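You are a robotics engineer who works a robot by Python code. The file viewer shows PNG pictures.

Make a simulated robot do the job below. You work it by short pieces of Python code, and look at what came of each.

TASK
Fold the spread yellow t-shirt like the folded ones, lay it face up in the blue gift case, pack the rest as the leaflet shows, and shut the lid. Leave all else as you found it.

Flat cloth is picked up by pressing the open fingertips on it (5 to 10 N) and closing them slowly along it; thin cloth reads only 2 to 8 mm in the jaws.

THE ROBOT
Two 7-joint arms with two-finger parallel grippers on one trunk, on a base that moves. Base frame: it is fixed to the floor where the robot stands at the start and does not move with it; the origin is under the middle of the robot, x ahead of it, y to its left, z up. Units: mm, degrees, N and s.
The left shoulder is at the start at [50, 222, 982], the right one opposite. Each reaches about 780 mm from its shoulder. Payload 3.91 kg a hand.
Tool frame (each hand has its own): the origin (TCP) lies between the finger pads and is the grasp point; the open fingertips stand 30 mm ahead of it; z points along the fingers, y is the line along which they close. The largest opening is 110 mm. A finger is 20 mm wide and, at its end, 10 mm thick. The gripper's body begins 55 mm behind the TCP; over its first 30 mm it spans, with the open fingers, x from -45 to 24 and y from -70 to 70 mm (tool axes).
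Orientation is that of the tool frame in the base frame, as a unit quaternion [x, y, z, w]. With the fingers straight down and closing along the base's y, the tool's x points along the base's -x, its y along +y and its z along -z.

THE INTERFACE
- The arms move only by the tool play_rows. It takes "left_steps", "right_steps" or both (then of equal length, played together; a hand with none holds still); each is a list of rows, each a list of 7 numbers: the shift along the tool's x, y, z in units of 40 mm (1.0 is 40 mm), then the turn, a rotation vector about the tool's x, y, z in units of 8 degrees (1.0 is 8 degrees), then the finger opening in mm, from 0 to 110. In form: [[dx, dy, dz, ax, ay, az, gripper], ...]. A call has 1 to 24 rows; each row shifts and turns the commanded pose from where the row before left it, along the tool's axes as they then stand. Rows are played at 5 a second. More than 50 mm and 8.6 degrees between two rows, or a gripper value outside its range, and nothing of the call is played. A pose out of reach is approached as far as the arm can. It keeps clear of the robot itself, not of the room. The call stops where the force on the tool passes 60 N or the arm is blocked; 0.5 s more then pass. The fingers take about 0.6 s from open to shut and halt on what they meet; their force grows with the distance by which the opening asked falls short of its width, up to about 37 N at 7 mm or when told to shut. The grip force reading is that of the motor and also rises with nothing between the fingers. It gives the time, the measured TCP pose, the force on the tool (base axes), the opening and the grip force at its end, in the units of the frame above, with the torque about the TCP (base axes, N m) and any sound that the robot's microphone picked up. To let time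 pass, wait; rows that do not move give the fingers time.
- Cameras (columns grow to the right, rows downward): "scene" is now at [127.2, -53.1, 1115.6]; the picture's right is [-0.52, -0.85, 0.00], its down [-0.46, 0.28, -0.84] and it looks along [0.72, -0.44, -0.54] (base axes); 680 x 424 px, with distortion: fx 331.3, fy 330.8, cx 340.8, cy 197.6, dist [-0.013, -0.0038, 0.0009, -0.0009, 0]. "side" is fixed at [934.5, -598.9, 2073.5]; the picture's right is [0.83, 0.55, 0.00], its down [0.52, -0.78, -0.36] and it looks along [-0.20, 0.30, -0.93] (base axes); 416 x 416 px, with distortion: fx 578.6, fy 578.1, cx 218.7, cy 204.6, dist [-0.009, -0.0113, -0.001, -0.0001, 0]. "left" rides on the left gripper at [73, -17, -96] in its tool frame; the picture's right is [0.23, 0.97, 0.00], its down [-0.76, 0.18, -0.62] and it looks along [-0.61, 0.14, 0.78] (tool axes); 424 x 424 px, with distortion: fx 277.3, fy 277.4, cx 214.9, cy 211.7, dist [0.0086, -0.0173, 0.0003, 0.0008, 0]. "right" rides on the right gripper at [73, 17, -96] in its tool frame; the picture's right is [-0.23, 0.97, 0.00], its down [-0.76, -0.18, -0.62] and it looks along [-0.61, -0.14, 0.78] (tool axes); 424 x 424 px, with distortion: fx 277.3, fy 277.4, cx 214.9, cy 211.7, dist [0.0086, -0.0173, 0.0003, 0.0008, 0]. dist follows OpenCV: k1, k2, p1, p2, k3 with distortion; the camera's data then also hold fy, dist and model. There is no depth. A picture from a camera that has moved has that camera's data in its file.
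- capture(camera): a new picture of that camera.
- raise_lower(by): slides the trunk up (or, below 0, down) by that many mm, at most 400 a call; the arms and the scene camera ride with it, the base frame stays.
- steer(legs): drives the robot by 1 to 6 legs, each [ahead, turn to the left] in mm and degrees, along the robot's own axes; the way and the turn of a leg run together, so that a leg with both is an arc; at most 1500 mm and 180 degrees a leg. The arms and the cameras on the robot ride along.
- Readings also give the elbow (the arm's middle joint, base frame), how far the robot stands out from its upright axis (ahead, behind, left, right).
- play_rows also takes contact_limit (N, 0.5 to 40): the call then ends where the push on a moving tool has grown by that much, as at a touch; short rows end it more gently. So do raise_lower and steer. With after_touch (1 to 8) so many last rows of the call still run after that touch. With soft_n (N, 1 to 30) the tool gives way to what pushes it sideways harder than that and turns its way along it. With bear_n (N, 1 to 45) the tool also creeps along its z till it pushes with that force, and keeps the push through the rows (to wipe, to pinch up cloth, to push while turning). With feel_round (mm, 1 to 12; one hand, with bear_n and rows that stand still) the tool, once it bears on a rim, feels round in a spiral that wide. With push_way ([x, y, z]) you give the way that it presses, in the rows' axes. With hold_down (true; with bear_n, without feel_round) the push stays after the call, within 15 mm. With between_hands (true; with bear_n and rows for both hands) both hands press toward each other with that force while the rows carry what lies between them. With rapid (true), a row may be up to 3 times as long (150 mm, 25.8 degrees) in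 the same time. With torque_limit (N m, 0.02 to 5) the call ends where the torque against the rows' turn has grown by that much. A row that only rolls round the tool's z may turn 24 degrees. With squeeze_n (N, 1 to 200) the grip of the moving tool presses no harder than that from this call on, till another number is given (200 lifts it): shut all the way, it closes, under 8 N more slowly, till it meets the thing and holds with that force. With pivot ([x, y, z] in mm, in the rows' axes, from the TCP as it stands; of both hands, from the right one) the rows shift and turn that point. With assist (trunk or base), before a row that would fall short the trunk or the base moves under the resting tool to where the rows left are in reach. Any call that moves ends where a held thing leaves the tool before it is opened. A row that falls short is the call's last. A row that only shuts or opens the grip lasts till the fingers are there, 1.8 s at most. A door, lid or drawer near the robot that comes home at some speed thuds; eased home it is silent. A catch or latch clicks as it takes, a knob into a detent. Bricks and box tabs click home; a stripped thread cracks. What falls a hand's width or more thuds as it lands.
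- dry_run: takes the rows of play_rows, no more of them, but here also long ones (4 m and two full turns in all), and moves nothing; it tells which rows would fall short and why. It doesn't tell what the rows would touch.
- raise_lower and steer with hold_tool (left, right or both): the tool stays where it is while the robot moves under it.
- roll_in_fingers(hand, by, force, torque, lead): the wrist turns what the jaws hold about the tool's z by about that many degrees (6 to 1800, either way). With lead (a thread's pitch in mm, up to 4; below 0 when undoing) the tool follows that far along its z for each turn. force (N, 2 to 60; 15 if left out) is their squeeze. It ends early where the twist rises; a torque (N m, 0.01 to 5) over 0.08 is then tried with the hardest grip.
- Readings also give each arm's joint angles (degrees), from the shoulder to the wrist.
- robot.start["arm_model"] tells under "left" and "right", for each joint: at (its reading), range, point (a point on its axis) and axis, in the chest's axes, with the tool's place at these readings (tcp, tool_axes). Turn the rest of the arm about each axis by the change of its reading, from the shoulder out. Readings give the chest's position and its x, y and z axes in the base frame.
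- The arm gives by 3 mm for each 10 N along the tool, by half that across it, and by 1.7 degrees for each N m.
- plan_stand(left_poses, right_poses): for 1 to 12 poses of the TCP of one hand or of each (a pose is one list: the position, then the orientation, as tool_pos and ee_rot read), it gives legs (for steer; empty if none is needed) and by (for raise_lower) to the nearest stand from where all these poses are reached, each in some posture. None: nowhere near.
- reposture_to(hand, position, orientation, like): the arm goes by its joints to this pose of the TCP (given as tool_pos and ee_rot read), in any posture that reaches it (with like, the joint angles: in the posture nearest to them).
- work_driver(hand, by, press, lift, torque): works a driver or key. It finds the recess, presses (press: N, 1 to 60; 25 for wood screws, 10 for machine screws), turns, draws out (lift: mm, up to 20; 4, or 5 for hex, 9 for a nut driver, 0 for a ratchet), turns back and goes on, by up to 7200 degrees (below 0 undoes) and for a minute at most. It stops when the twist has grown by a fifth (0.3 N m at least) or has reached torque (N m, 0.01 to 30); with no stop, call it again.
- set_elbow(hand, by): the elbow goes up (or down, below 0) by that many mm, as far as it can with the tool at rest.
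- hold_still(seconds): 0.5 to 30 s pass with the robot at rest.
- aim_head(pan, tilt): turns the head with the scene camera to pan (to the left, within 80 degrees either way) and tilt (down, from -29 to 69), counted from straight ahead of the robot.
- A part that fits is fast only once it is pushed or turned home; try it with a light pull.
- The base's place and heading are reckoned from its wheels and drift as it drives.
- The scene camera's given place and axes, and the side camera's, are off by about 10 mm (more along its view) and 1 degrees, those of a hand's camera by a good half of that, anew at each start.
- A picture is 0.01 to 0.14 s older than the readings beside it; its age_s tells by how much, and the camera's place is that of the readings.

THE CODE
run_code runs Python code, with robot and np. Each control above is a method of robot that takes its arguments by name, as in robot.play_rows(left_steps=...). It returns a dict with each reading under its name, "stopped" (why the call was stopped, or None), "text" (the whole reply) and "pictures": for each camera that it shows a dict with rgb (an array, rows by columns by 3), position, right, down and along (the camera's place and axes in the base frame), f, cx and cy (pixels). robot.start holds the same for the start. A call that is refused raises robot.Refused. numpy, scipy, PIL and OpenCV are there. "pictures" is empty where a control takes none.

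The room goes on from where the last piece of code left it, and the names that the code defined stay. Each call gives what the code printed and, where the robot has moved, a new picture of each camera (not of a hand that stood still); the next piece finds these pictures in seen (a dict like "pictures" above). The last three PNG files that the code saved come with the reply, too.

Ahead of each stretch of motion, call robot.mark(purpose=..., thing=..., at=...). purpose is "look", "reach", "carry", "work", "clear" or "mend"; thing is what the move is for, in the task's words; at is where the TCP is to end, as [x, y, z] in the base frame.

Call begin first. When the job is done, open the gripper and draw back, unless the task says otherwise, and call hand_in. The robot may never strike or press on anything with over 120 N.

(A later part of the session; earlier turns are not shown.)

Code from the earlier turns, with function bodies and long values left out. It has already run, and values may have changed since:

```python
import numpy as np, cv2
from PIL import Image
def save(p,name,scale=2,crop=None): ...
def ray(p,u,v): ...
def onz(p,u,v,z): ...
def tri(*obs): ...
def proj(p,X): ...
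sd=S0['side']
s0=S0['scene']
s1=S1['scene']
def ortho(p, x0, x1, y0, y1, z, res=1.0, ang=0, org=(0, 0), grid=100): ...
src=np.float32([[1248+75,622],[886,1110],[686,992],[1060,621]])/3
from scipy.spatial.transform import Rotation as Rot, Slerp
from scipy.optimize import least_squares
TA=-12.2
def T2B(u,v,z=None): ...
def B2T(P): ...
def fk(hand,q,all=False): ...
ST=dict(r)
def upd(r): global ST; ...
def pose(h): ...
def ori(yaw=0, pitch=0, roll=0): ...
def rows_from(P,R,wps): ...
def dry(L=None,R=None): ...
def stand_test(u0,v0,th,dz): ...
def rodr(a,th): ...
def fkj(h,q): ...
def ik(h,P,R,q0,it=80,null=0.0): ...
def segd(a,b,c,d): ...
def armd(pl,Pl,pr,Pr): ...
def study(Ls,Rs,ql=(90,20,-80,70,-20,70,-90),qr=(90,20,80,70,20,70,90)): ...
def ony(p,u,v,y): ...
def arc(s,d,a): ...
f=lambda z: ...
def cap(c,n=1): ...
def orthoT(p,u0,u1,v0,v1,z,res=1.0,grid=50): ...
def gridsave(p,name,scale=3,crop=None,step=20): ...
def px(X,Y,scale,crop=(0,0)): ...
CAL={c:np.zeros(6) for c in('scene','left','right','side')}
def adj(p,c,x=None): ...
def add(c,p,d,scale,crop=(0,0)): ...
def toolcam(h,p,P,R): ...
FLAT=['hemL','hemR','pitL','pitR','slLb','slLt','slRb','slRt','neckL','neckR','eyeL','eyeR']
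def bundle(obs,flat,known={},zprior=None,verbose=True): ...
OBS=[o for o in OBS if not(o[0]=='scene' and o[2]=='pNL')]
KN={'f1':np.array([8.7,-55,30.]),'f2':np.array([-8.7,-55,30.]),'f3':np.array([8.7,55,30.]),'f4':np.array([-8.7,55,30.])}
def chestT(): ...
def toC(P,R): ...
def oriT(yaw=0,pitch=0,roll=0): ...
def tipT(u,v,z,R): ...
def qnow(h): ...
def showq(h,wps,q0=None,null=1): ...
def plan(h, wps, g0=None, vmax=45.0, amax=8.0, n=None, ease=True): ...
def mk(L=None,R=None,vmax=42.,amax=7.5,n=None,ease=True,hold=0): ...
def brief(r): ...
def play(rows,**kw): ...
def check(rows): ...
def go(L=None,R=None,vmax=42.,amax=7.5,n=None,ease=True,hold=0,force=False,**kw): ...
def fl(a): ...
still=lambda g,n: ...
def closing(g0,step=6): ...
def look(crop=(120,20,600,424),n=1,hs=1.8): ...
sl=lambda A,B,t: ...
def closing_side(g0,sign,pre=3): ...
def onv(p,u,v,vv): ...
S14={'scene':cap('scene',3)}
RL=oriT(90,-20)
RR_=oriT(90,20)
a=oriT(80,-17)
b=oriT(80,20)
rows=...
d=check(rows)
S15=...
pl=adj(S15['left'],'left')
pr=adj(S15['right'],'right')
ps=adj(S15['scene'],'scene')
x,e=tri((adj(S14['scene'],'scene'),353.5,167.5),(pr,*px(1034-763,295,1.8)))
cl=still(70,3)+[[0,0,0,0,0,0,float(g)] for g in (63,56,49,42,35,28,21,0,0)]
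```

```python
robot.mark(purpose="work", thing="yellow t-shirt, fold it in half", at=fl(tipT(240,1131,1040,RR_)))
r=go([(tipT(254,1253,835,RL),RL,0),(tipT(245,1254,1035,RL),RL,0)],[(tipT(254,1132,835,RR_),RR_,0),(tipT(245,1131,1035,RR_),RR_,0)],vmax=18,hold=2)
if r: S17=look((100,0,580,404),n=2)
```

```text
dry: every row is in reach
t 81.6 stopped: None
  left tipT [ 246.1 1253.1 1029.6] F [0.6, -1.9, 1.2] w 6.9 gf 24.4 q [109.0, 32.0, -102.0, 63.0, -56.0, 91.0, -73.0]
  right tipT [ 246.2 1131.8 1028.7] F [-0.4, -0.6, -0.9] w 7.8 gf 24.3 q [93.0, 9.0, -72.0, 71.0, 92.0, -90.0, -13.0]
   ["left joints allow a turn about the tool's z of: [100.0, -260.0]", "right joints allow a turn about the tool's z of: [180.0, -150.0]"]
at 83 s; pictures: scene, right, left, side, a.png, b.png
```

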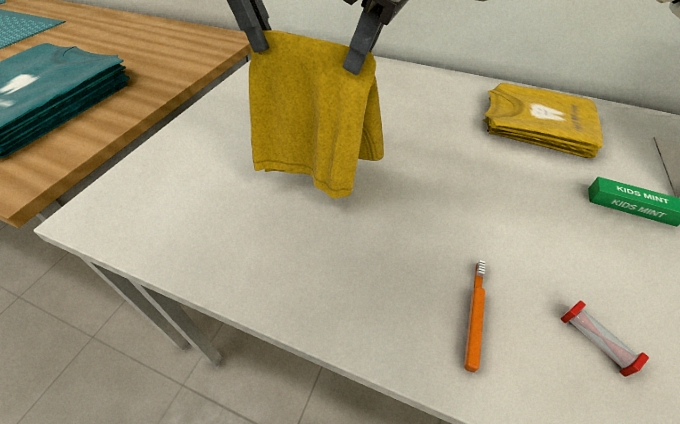

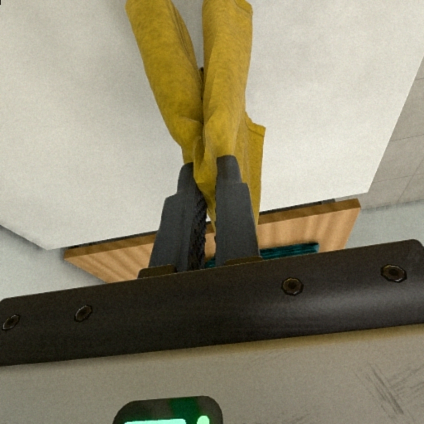

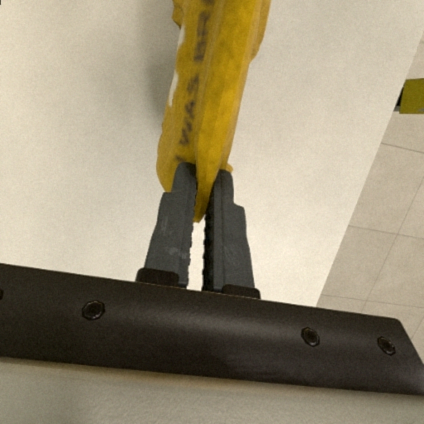

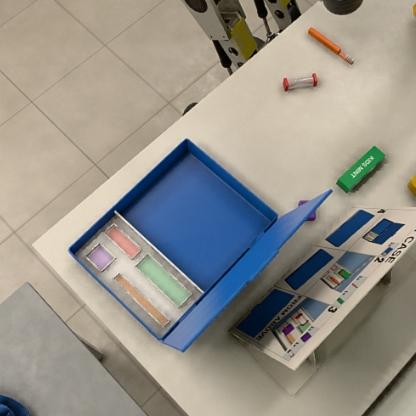

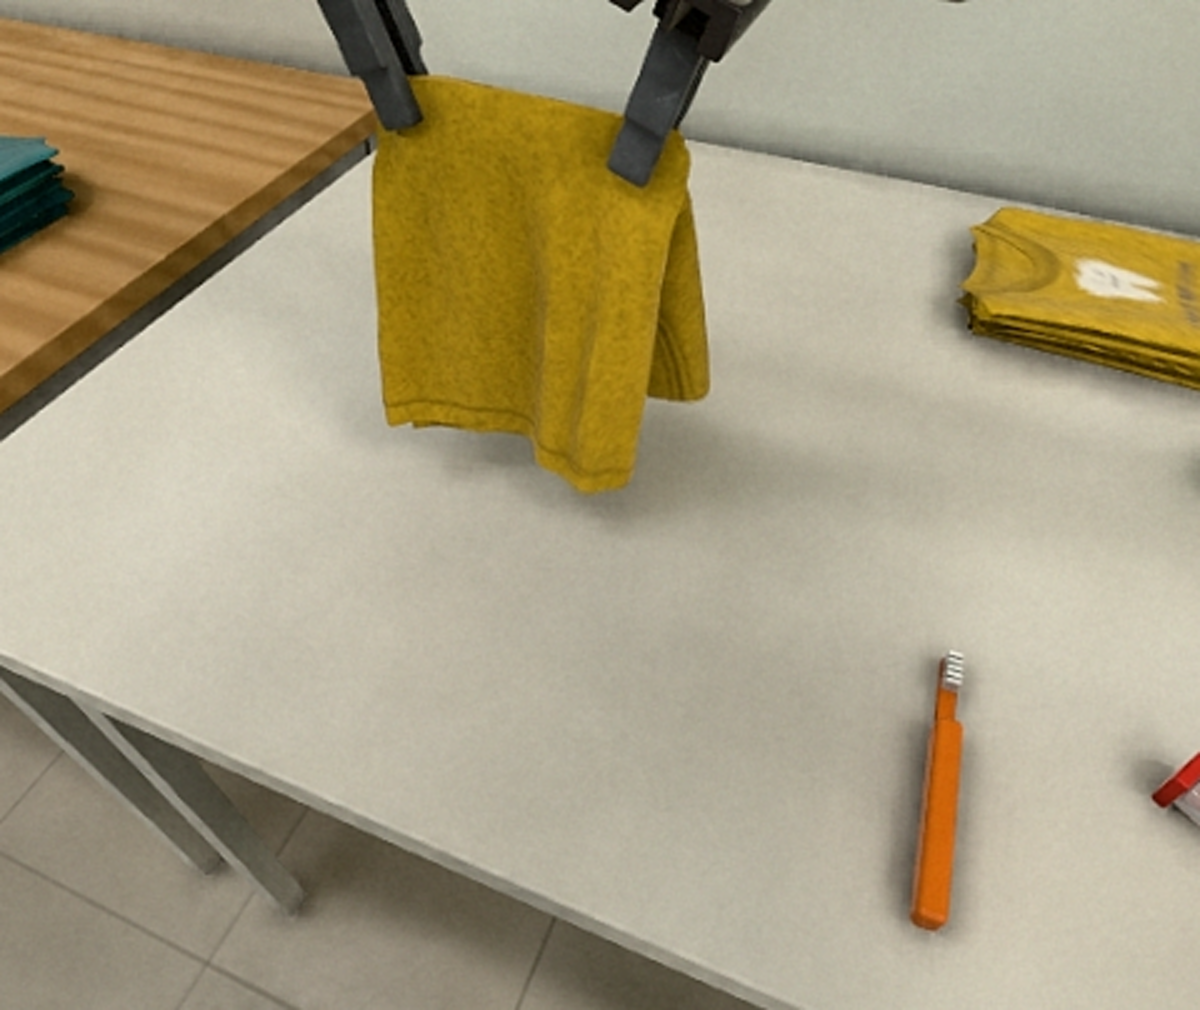

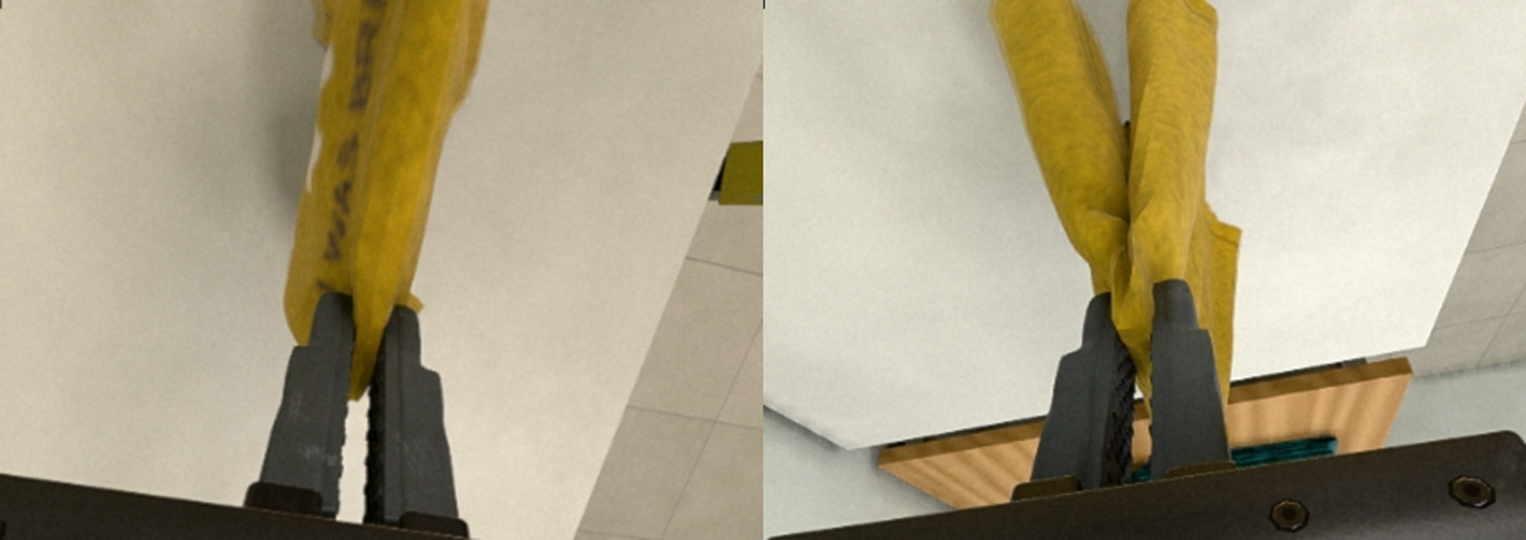

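```python
O2=[]
def add2(c,p,d,scale,crop=(0,0)):
    for n,(X_,Y_) in d.items(): O2.append((c,p,n,*px(X_,Y_,scale,crop)))
add2('side',sd,dict(tcorner=(98,735),cFL=(559,415),cFR=(206,750),cBR=(485,1022),cBL=(833,648),hemR0=(951,61),slRb0=(1136,250),slRt0=(1180,358),divB=(610,877),pFL0=(1156,466),pNL0=(1126,437),pNR0=(1008,549)),3)
add2('scene',s0,dict(tcorner=(1001,428),cFL=(427,406),cFR=(895,320),cBR=(747,222),cBL=(413,272),divB=(638,252),pNR0=(244,308)),2)
add2('scene',s1,dict(hemR0=(556,517),slRb0=(996,351),slRt0=(1189,324)),5,(160,70))
add2('scene',s1,dict(cBL=(1112,610),pNL0=(314,462)),5,(380,40))
O2=[o for o in O2 if o[2] not in('pNR0','pFL0')]
cal2,X2,z2=bundle(OBS+O2,FLAT+['hemR0','slRb0','slRt0','tcorner'],KN,zprior=(802,1))
for n in('tcorner','cFL','cFR','cBR','cBL','divB','hemR0','slRb0','slRt0','pNL0','hemR','slRb','slRt','pNL'): print(n,B2T(X2[n]))
sdc=adj(sd,'side',cal2['side'])
for z in(1100,1120,1140,1160): print(z,B2T(onz(sdc,*px(998,571,3),z)),B2T(onz(sdc,*px(552,1055,3),z)))
```

```text
z 801.5226639526863 {'scene': [2.82, 9.16, 11.52, 0.15, -0.45, -0.57], 'left': [7.35, -6.14, -4.16, -0.71, -0.11, -0.09], 'right': [1.87, -0.3, -5.4, -0.04, -0.28, -0.09], 'side': [1.12, 0.39, 0.54, 0.37, 0.53, 0.26]}
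rms 0.44505646884163286 [('right', 'f1', [1.2, 1.7]), ('right', 'f4', [-0.0, -2.7]), ('scene', 'cBL', [-0.6, -1.4]), ('scene', 'cBL', [0.1, 1.7])]
tcorner [ -1.2  14.5 801.4]
cFL [ 71.5 434.6 862.3]
cFR [ 89.9  64.  861.2]
cBR [374.8  76.1 859.3]
cBL [354.  448.7 853.5]
divB [360.  211.5 842.6]
hemR0 [ 32.7 954.1 801.4]
slRb0 [278.5 917.6 801.8]
slRt0 [371.1 863.3 801.5]
pNL0 [390.9 757.7 827.2]
hemR [ 30.  945.5 801.5]
slRb [277.2 910.  801.6]
slRt [366.7 853.9 801.4]
pNL [390.9 748.6 825.1]
1100 [ 434.8  473.2 1100. ] [ 453.4   81.9 1100. ]
1120 [ 437.7  464.1 1120. ] [ 455.9   80.9 1120. ]
1140 [ 440.5  455.1 1140. ] [ 458.4   79.9 1140. ]
1160 [ 443.4  446.1 1160. ] [ 460.9   79.  1160. ]
at 83 s; pictures: none, as the robot has not moved
```

```python
pk=dict(green=[(443,765),(574,885),(538,921),(406,797)],red=[(343,674),(425,748),(398,777),(317,700)],orange=[(358,822),(507,962),(492,980),(343,836)],purple=[(299,732),(347,774),(307,814),(259,771)])
for n,cs in pk.items():
    Q=np.array([B2T(onz(sdc,*px(*q,3),835)) for q in cs]);print(n,Q[:,:2].round().tolist(),Q.mean(0))
for n,q in dict(paste=(1082,505),floss=(922,632),timer=(902,247),brush=(975,122)).items(): print(n,B2T(onz(sdc,*px(*q,3),820)))
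def pair(u,v,z,yaw=0,lean=0,half=61.5):
    G=Rot.from_euler('z',TA+yaw,degrees=True)*Rot.from_euler('y',-lean,degrees=True)
    c=T2B(u,v,z);out=[]
    for s,pt in((1,-20),(-1,20)):
        R=G*ori(90,pt);out.append((c+G.apply([0,s*half,0])-R.apply([0,0,30]),R))
    return out
def vstand(u0,v0,th,ch=1122):
    c=T2B(u0,v0,ch);Rc=Rot.from_euler('z',TA+th,degrees=True)
    return lambda P,R:(Rc.inv().apply(P-c),Rc.inv()*R)
for st in [(-205,335,-12),(-200,320,-20)]:
    f=vstand(*st);print(st)
    seq=[pair(200,320,1105,3,10),pair(325,325,1030,3,15),pair(135,315,820,3,20)]
    study([f(*s[0]) for s in seq],[f(*s[1]) for s in seq],qnow('left'),qnow('right'))
    q=np.array([90,20,-100,70,-80,75,-100.])
    for n,(u,v,z,yaw,pt) in dict(brush=(100,912,803,0,0),brushP=(250,115,825,3,0),paste=(407,700,803,90,0),pasteP=(270,170,825,3,0),floss=(385,530,803,35,0),flossP=(130,110,825,3,0),timer=(140,755,803,55,0),timerP=(140,165,825,3,0)).items():
        R=oriT(yaw,pt);q,e,pts=ik('left',*f(tipT(u,v,z,R),R),q,null=1);print(n,q.round(),round(e))
```

```text
green [[211.0, 182.0], [344.0, 189.0], [345.0, 153.0], [210.0, 146.0]] [277.8 167.5 835. ]
red [[105.0, 176.0], [192.0, 181.0], [195.0, 152.0], [107.0, 149.0]] [149.9 164.7 835. ]
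orange [[200.0, 109.0], [351.0, 117.0], [353.0, 101.0], [200.0, 94.0]] [276.  105.1 835. ]
purple [[117.0, 123.0], [167.0, 127.0], [169.0, 86.0], [119.0, 82.0]] [143.1 104.6 835. ]
paste [404.  690.4 820. ]
floss [387.1 519.1 820. ]
timer [141.2 765.8 820. ]
brush [ 99.6 906.  820. ]
(-205, 335, -12)
L [376. 138.  11.] [120.  52. -86. 118. -67.  84.  -7.] 0 [220. 446. 101.] | R [413.  -1.  11.] [108.  25. -77.  95. 111. -86. -31.] 0 [ 313. -330.   91.] gap 144
L [495. 168. -65.] [104.  50. -88. 102. -85.  77. -23.] 0 [252. 436.  51.] | R [532.  29. -65.] [ 97.  14. -79.  71.  97. -80. -49.] 0 [ 342. -273.   37.] gap 144
L [ 309.  118. -276.] [  61.   54.  -91.  144. -145.   75.   15.] 0 [215. 453. -93.] | R [ 346.  -21. -276.] [ 64.  37. -87. 126.  53. -67. -18.] 0 [ 275. -386. -107.] gap 144
brush [  72.  114. -100.   92.  -83.   63. -172.] 71
brushP [  82.  -18.  -95.   40.  -93.   83. -107.] 0
paste [ 78.  53. -89.  49. -90.  78. -82.] 0
pasteP [  84.   -5.  -97.   55.  -91.   81. -104.] 0
floss [  80.   44.  -93.   69.  -93.   78. -108.] 0
flossP [ 84. -14. -99.  71. -93.  81. -79.] 0
timer [  61.  106.  -88.  116.  -95.   63. -102.] 0
timerP [  86.   -3. -100.   85.  -93.   80.  -77.] 0
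(-200, 320, -20)
L [343. 201.  11.] [121.  66. -83. 125. -66.  90.  -4.] 0 [168. 486.  75.] | R [399.  69.  11.] [108.  13. -77.  88. 110. -85. -35.] 0 [ 329. -268.   95.] gap 144
L [457. 247. -65.] [103.  65. -85. 112. -85.  80. -22.] 0 [189. 484.  34.] | R [513. 115. -65.] [ 97.  -1. -78.  60.  97. -80. -54.] 0 [ 345. -199.   41.] gap 144
L [ 280.  172. -276.] [  40.   69.  -76.  144. -151.   75.   14.] 60 [135. 493. -93.] | R [ 336.   40. -276.] [ 67.  26. -89. 120.  55. -67. -21.] 0 [ 304. -332. -110.] gap 144
brush [  83.  126. -108.   88.  -85.   67. -172.] 97
brushP [ 85.   1. -98.  63. -91.  81. -94.] 0
paste [ 74.  70. -87.  59. -89.  77. -80.] 0
pasteP [ 86.  11. -98.  74. -92.  80. -94.] 0
floss [  77.   61.  -90.   80.  -94.   78. -105.] 0
flossP [  86.   -1. -101.   85.  -93.   79.  -70.] 0
timer [  58.  120.  -94.  117.  -90.   54. -109.] 0
timerP [  86.   10. -100.   98.  -95.   80.  -68.] 0
at 83 s; pictures: none, as the robot has not moved
```

```python
stB=(-220,345,-8)
f=vstand(*stB);cL,cR=[f(*w) for w in pair(195,322,1105,3,8)]
c,Rc=chestT()
wl=(c+Rc.apply(cL[0]),Rc*cL[1],0);wr=(c+Rc.apply(cR[0]),Rc*cR[1],0)
robot.mark(purpose="carry", thing="folded yellow t-shirt to the blue gift case", at=fl(pair(135,315,820,3,15)[1][0]))
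# keep the two tips at their distance on the way
tl=wl[0]+wl[1].apply([0,0,30]);tr=wr[0]+wr[1].apply([0,0,30]);ce=B2T((tl+tr)/2);ye=ST['robot x, y, heading'][2]-TA+3-stB[2];print(ce,ye)
c0=np.array([246,1192.5,1030.])
W=[pair(*(c0+(ce-c0)*t),ye*t,8*t) for t in(0.25,0.5,0.75,1)]
r=go([(*w[0],0) for w in W],[(*w[1],0) for w in W],vmax=22,amax=4)
s0_=np.array(ST['robot x, y, heading']);g=np.r_[T2B(*stB[:2]),stB[2]+TA]
f=lambda z:np.r_[(arc(arc(arc(s0_,0,z[0]),z[1],0),z[2],z[3])-g)*[1,1,10],0.1*(z[2]-110)]
z=least_squares(f,[-102,550,110,80]).x;print(z,B2T(arc(arc(s0_,0,z[0]),z[1],0)))
```

```text
[ 158.4 1091.8 1104.4] 24.7
dry: every row is in reach
t 85.2 stopped: None
  left tipT [ 133.2 1147.6 1104.2] F [2.5, -2.0, 1.4] w 6.9 gf 24.5 q [130.0, 44.0, -101.0, 110.0, -60.0, 76.0, -15.0]
  right tipT [ 183.7 1036.2 1104.4] F [-0.1, 1.6, -0.3] w 7.8 gf 24.1 q [97.0, 26.0, -63.0, 95.0, 103.0, -98.0, -28.0]
   ["left joints allow a turn about the tool's z of: [160.0, -210.0]", "right joints allow a turn about the tool's z of: [230.0, -140.0]"]
[-108.7  534.5  110.    87. ] [-282.1  423.1 -107.2]
at 85 s; pictures: scene, right, left, side
```

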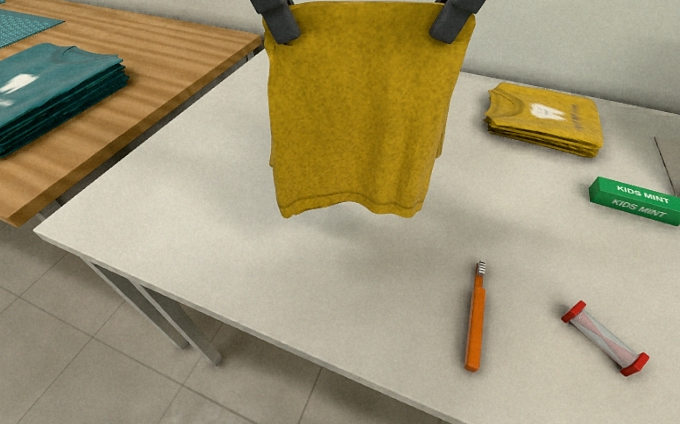

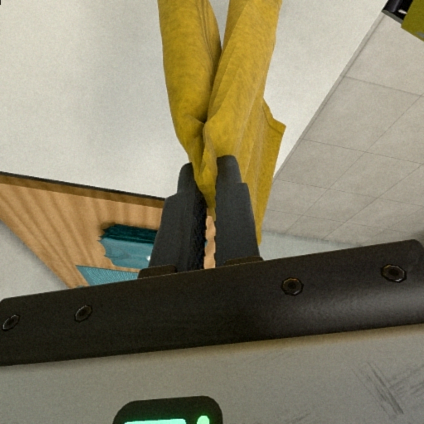

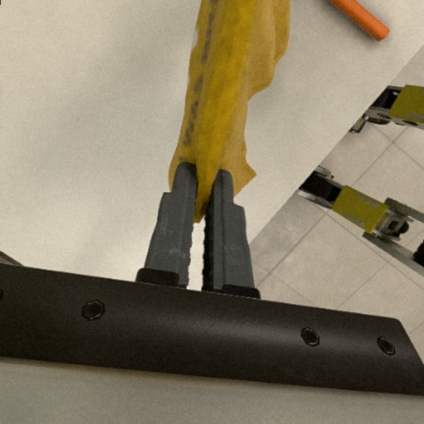

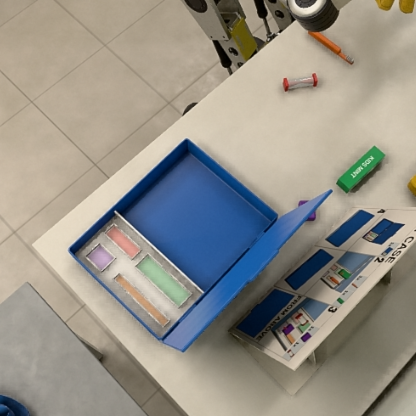

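```python
r=upd(robot.steer(legs=[[0,float(z[0])]]));brief(r);print(r['robot x, y, heading'],B2T(r['robot x, y, heading'][:2]))
robot.mark(purpose="look", thing="leaflet", at=fl(pose('right')[0]))
r=upd(robot.aim_head(pan=52,tilt=22))
S18={'scene':cap('scene',8)}
gridsave(S18['scene'],'a.png',2)
```

```text
t 92.0 stopped: None
  left tipT [-197.1  547.6 1103.7] F [-2.0, 0.1, 1.2] w 6.6 gf 23.2 q [130.0, 44.0, -101.0, 110.0, -60.0, 76.0, -15.0]
  right tipT [-319.9  541.9 1104.5] F [0.4, -1.3, 0.5] w 7.5 gf 22.6 q [97.0, 26.0, -63.0, 95.0, 103.0, -98.0, -28.0]
[338.5, 478.7, -110.4] [-236.8  960.3]
at 95 s; pictures: scene, right, left, side, a.png
```

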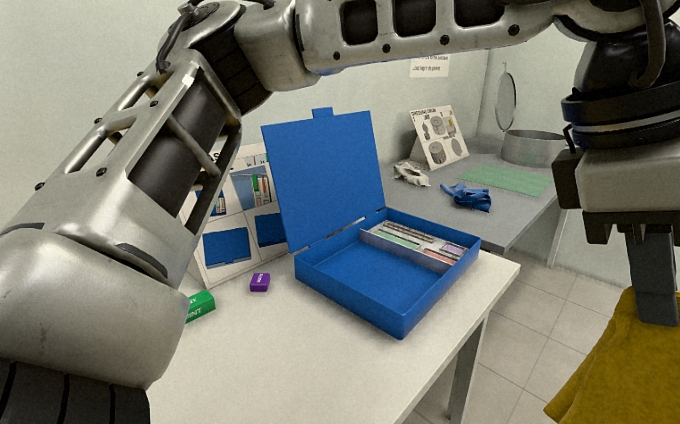

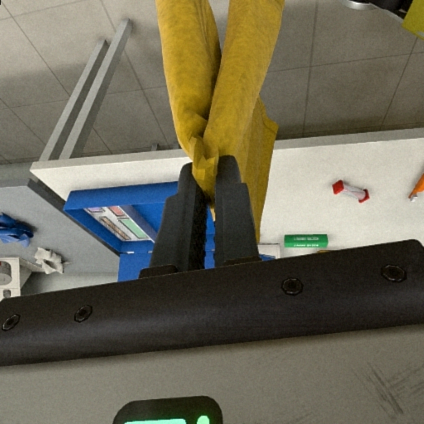

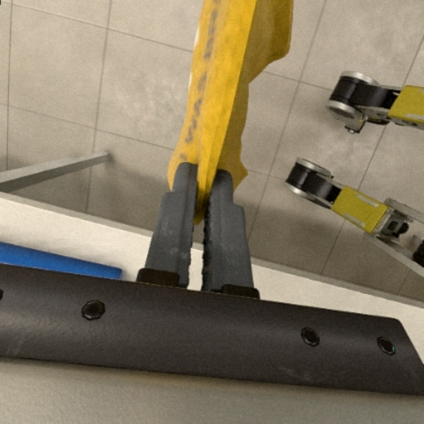

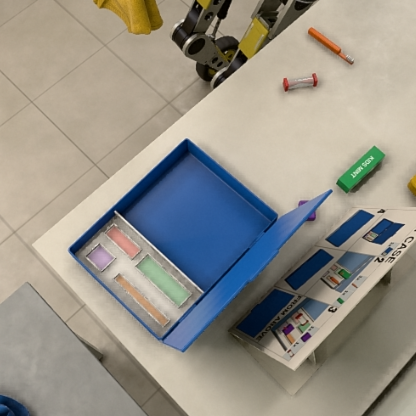

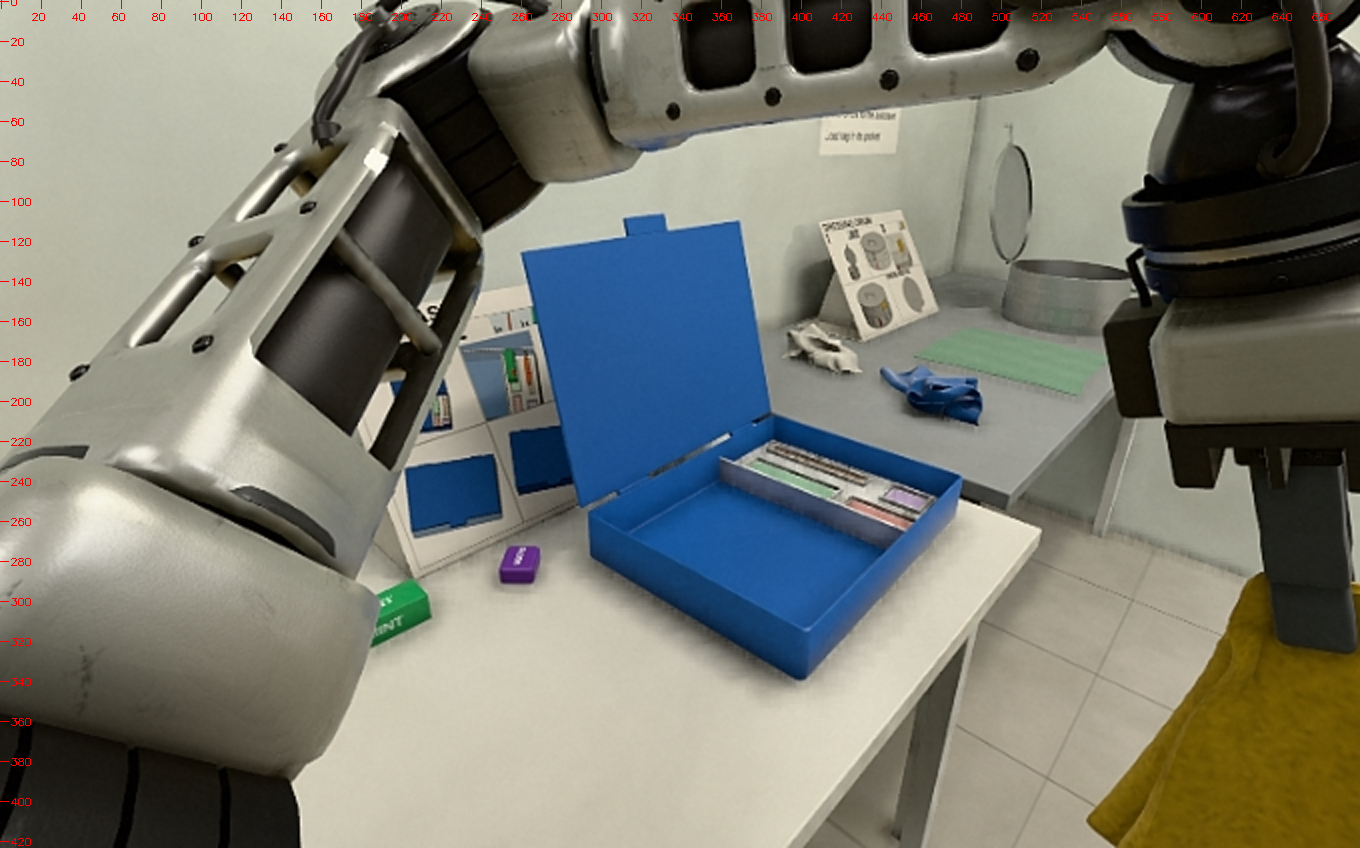

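```python
save(S18['scene'],'a.png',14,(220,135,290,215))
sdA=cap('side',12)
H=cv2.getPerspectiveTransform(src,np.float32([[50,50],[1250,50],[1250,900],[50,900]]))
im=cv2.warpPerspective(sdA['rgb'],H,(1300,950),flags=cv2.INTER_LANCZOS4)
Image.fromarray(cv2.resize(im[110:540,460:1260],None,fx=1.7,fy=1.7,interpolation=cv2.INTER_CUBIC)).save('b.png')
save(S18['scene'],'c.png',7,(280,190,490,345))
```

```text
at 98 s; pictures: a.png, b.png, c.png
```

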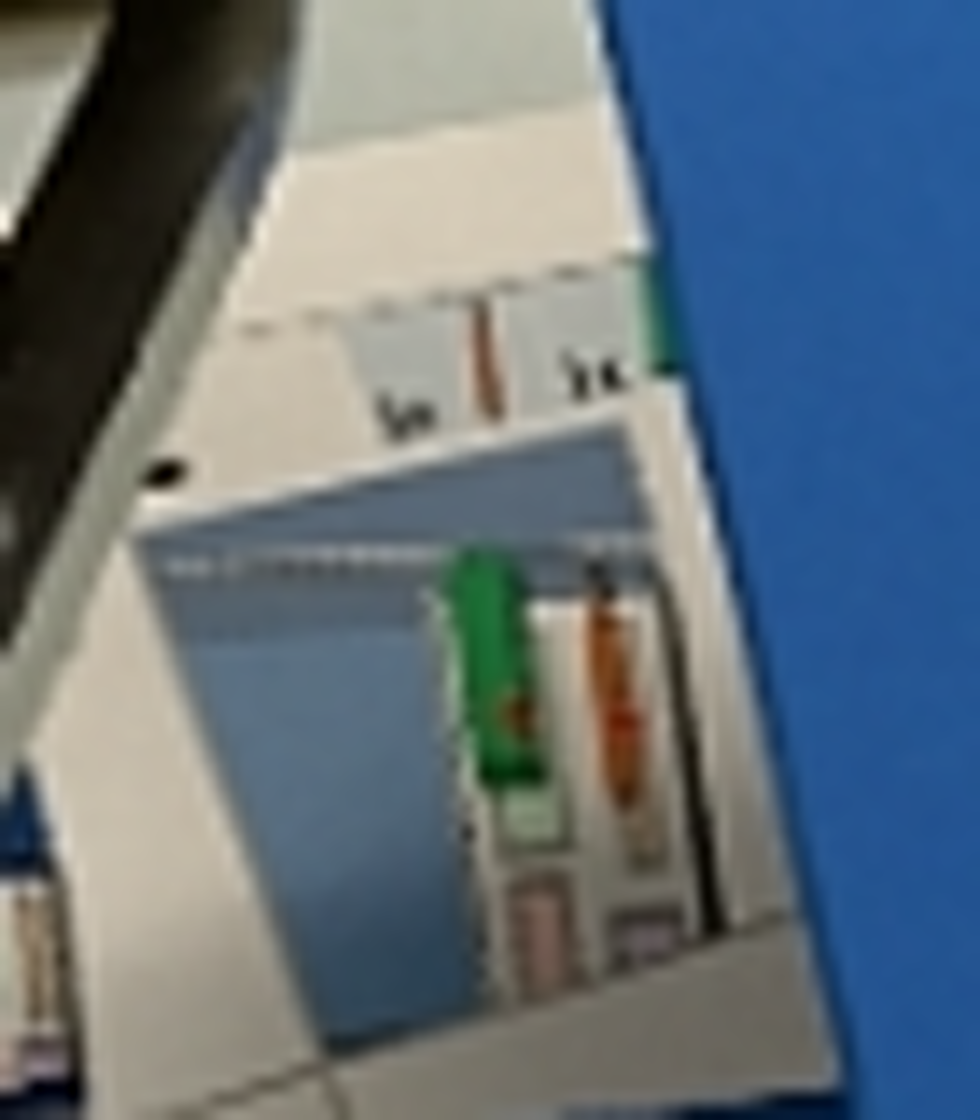

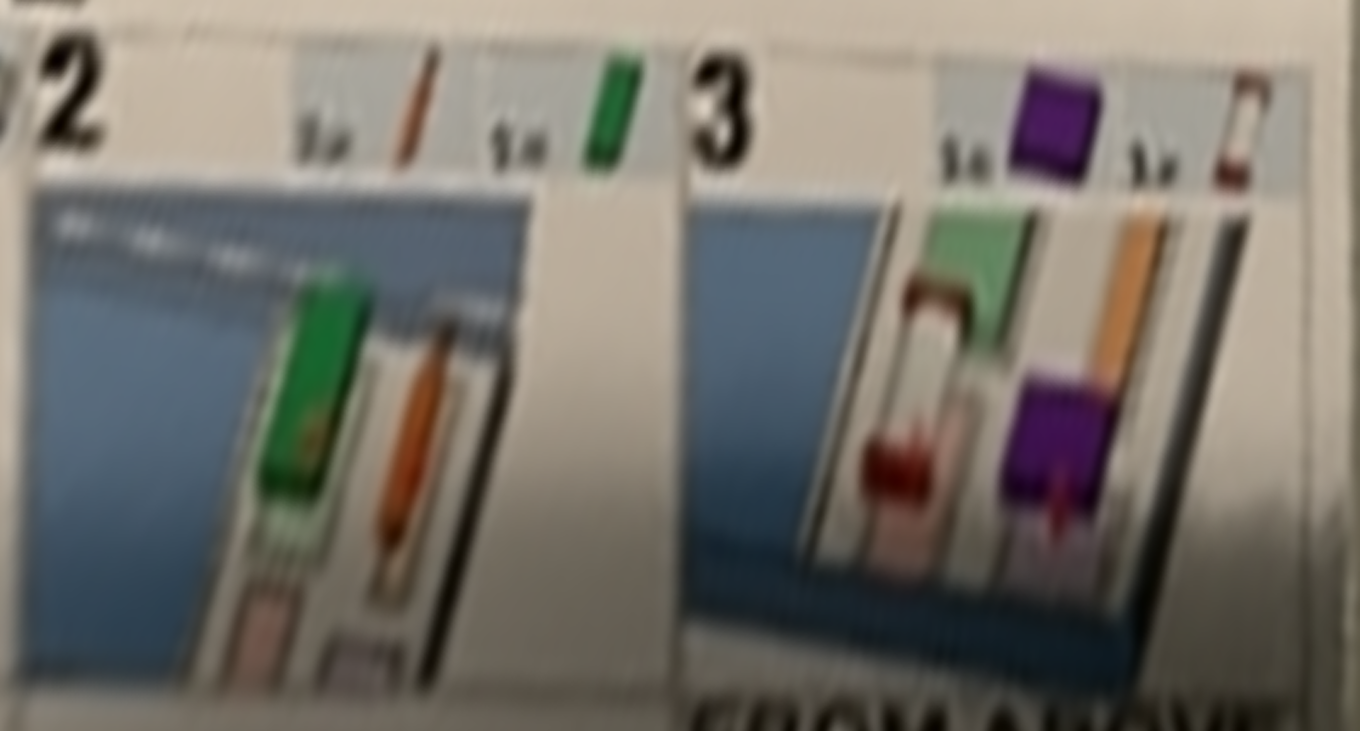

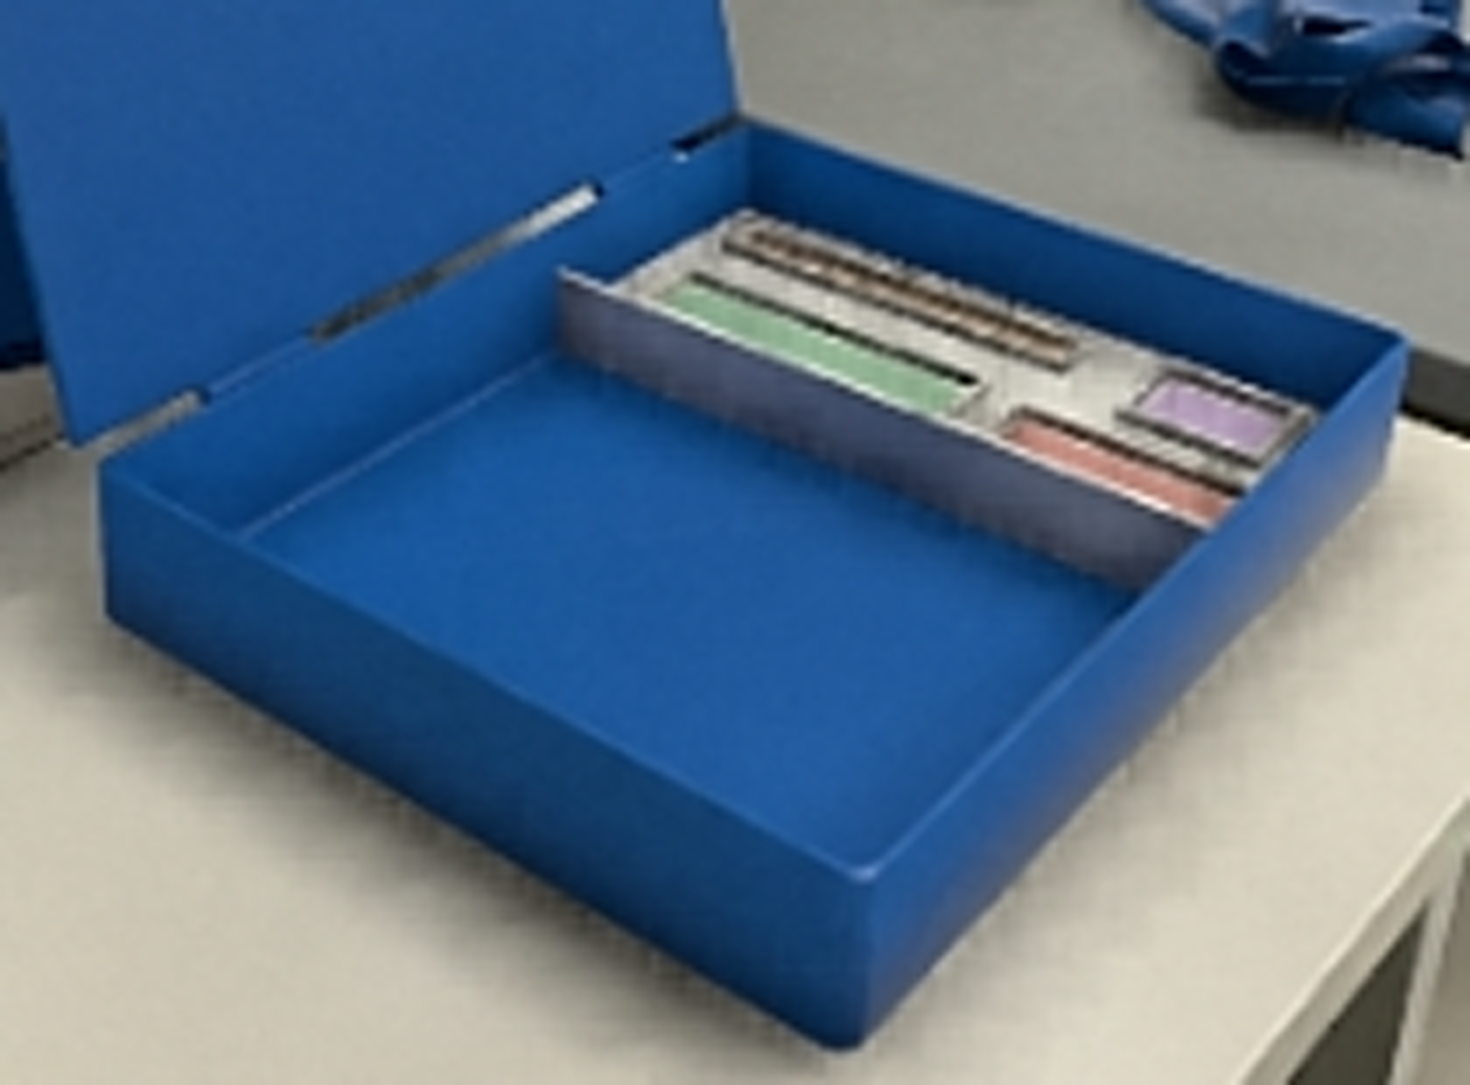

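```python
CALold=dict(CAL);CAL['side']=cal2['side'];CAL['scene']=(CAL['scene']+cal2['scene'])/2
p=adj(S18['scene'],'scene')
C=[]
for n,q in dict(FL=(868,880),FR=(1408,338),BR=(742,117),BL=(100,465)).items():
    C.append(B2T(onz(p,*px(*q,7,(280,190)),861)));print(n,C[-1])
off=np.mean(C,0)[:2]-np.mean([B2T(X2[n]) for n in('cFL','cFR','cBR','cBL')],0)[:2];print(off)
off=np.clip(off,-25,25)
s0_=np.array(ST['robot x, y, heading']);g=np.r_[T2B(stB[0]+off[0],stB[1]+off[1]),stB[2]+TA]
f=lambda z:np.r_[(arc(arc(s0_,z[0],z[1]),z[2],z[3])-g)*[1,1,10],0.1*(z[2]-110)]
z=least_squares(f,[550,5,110,85]).x;print(z,B2T(arc(s0_,z[0],z[1])))
robot.mark(purpose="carry", thing="folded yellow t-shirt to the blue gift case", at=fl(pair(135,315,820,3,15)[1][0]))
r=upd(robot.steer(legs=[[float(z[0]),float(z[1])],[float(z[2]),float(z[3])]]));brief(r);print(r['robot x, y, heading'],B2T(r['robot x, y, heading'][:2]))
r=upd(robot.aim_head(pan=3,tilt=48))
S19={'scene':cap('scene',3),'side':cap('side',3)}
gridsave(S19['scene'],'a.png',2)
save(S19['side'],'b.png',4,(20,60,320,360))
```

```text
FL [ 75.1 434.9 861. ]
FR [ 97.   64.4 861. ]
BR [387.9  74.9 861. ]
BL [359.5 450.  861. ]
[7.3 0.2]
[540.8   7.6 110.   82.6] [-278.4  421.6 -102.8]
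t 104.7 stopped: None
  left tipT [ 202.   361.7 1103.5] F [-0.7, -0.9, -0.1] w 6.6 gf 22.3 q [130.0, 44.0, -101.0, 111.0, -60.0, 75.0, -14.0]
  right tipT [ 206.2  239.8 1104.3] F [-0.3, -0.2, -0.9] w 7.2 gf 21.8 q [97.0, 26.0, -62.0, 95.0, 103.0, -98.0, -28.0]
[229.1, -140.8, -20.8] [-212.8  331.7]
at 106 s; pictures: scene, right, left, side, a.png, b.png
```

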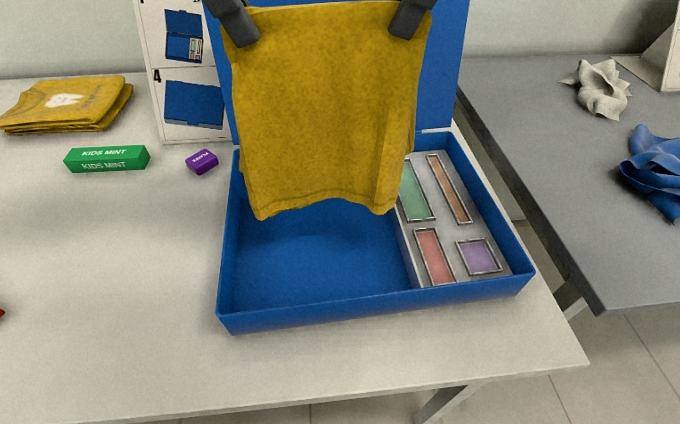

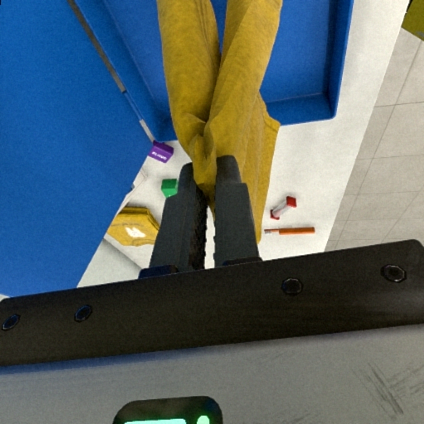

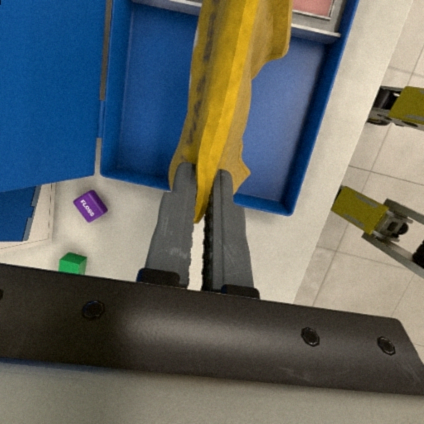

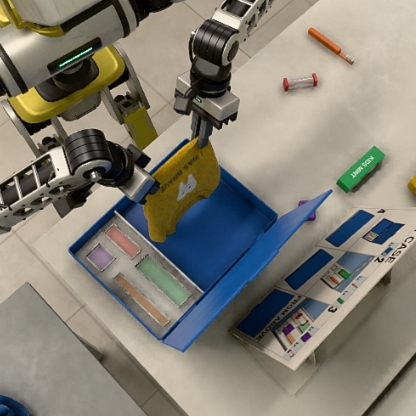

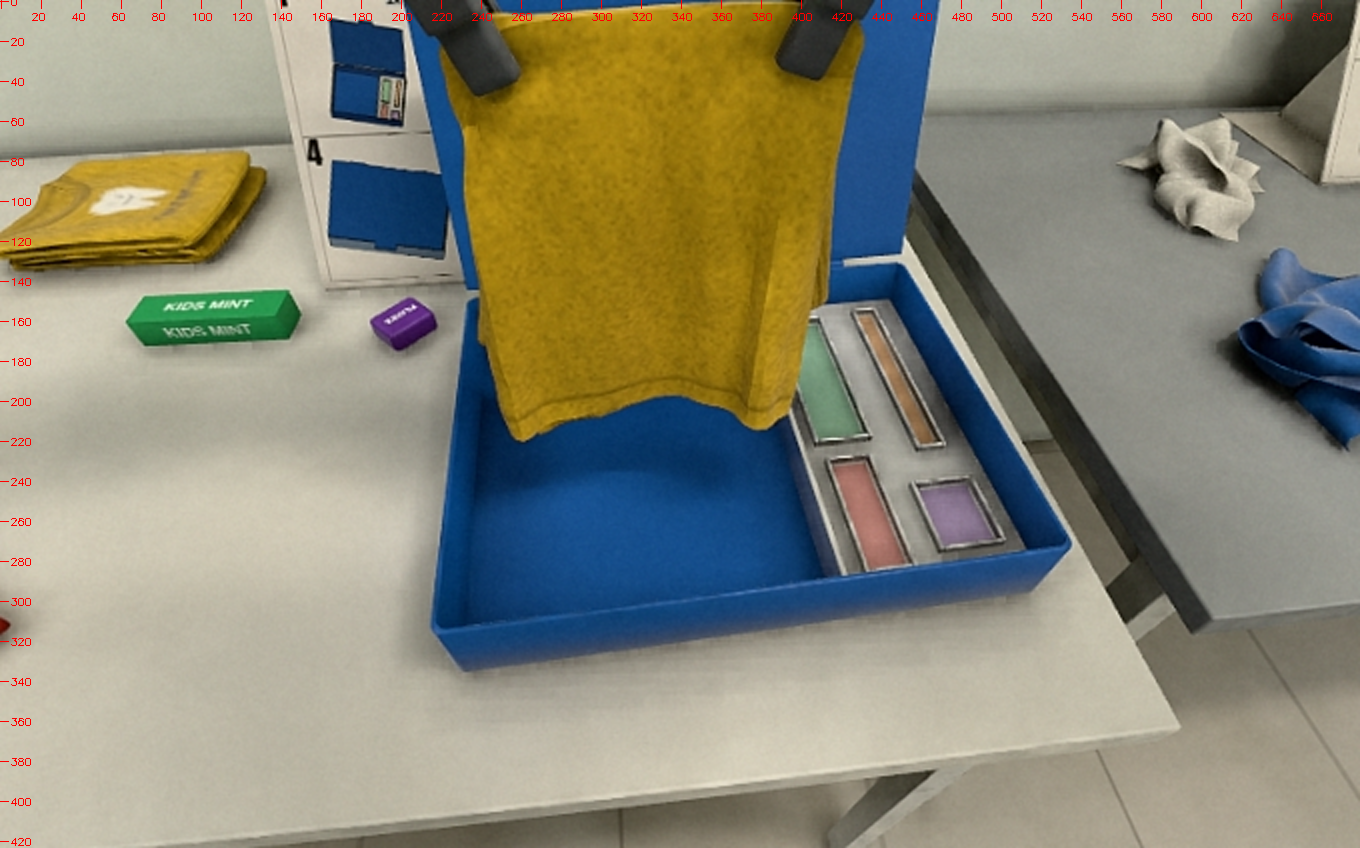

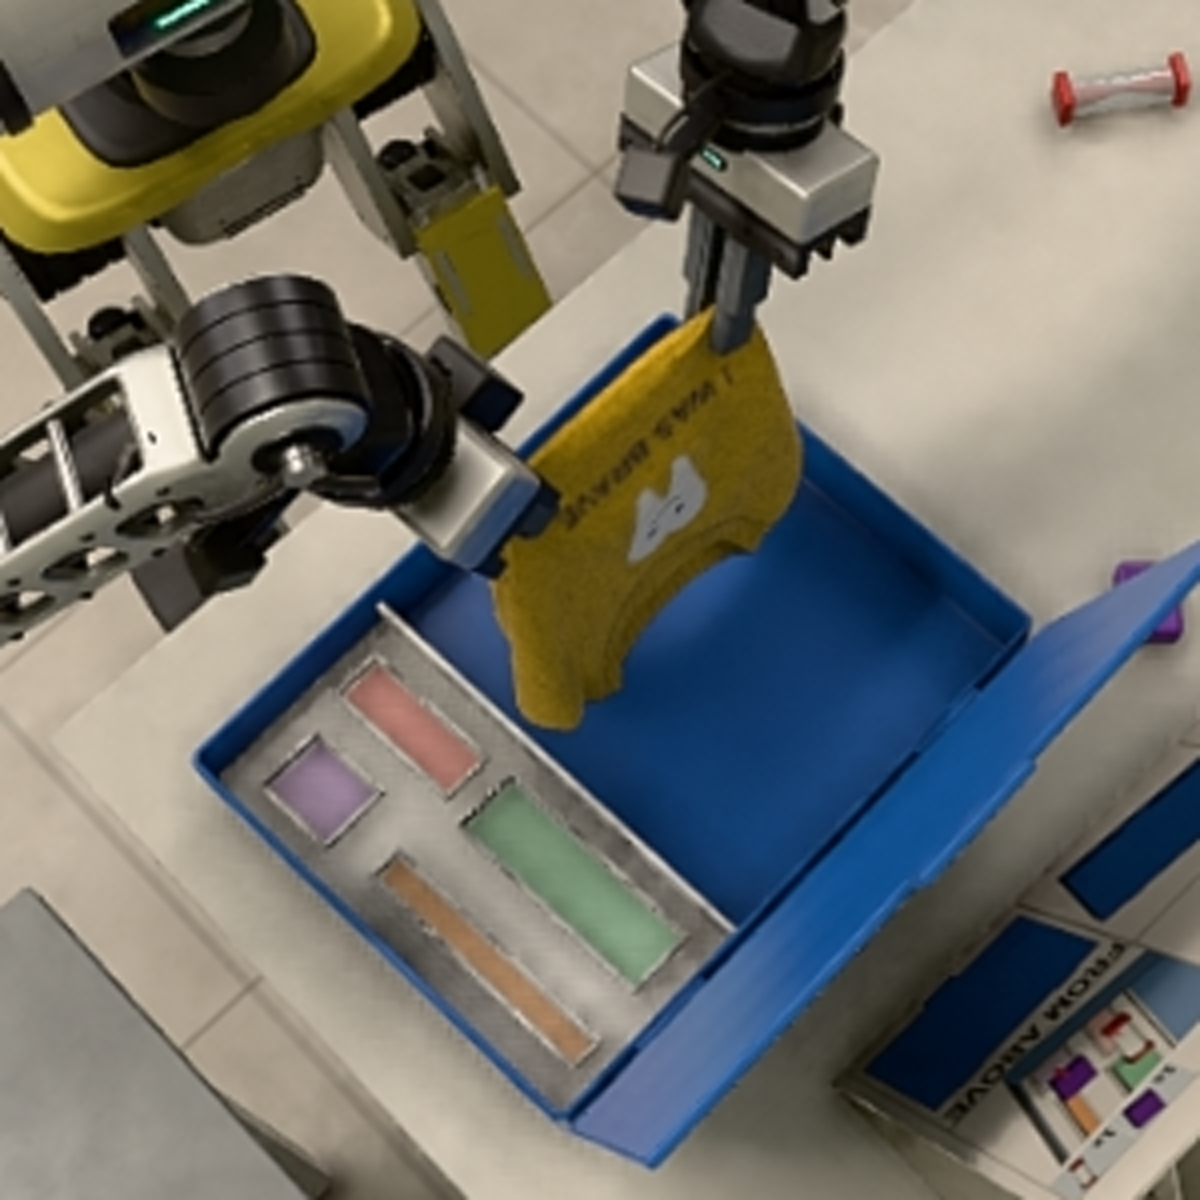

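```python
S19['left']=cap('left',2);S19['right']=cap('right',2)
ims=[orthoT(adj(S19[c],c),40,420,30,480,861,0.7) for c in('scene','left','right')]
Image.fromarray(np.hstack(ims[:2])).save('a.png')
gridsave(S19['left'],'b.png',3,(40,0,400,290))
gridsave(S19['scene'],'c.png',4,(200,110,550,345))
```

```text
at 106 s; pictures: a.png, b.png, c.png
```

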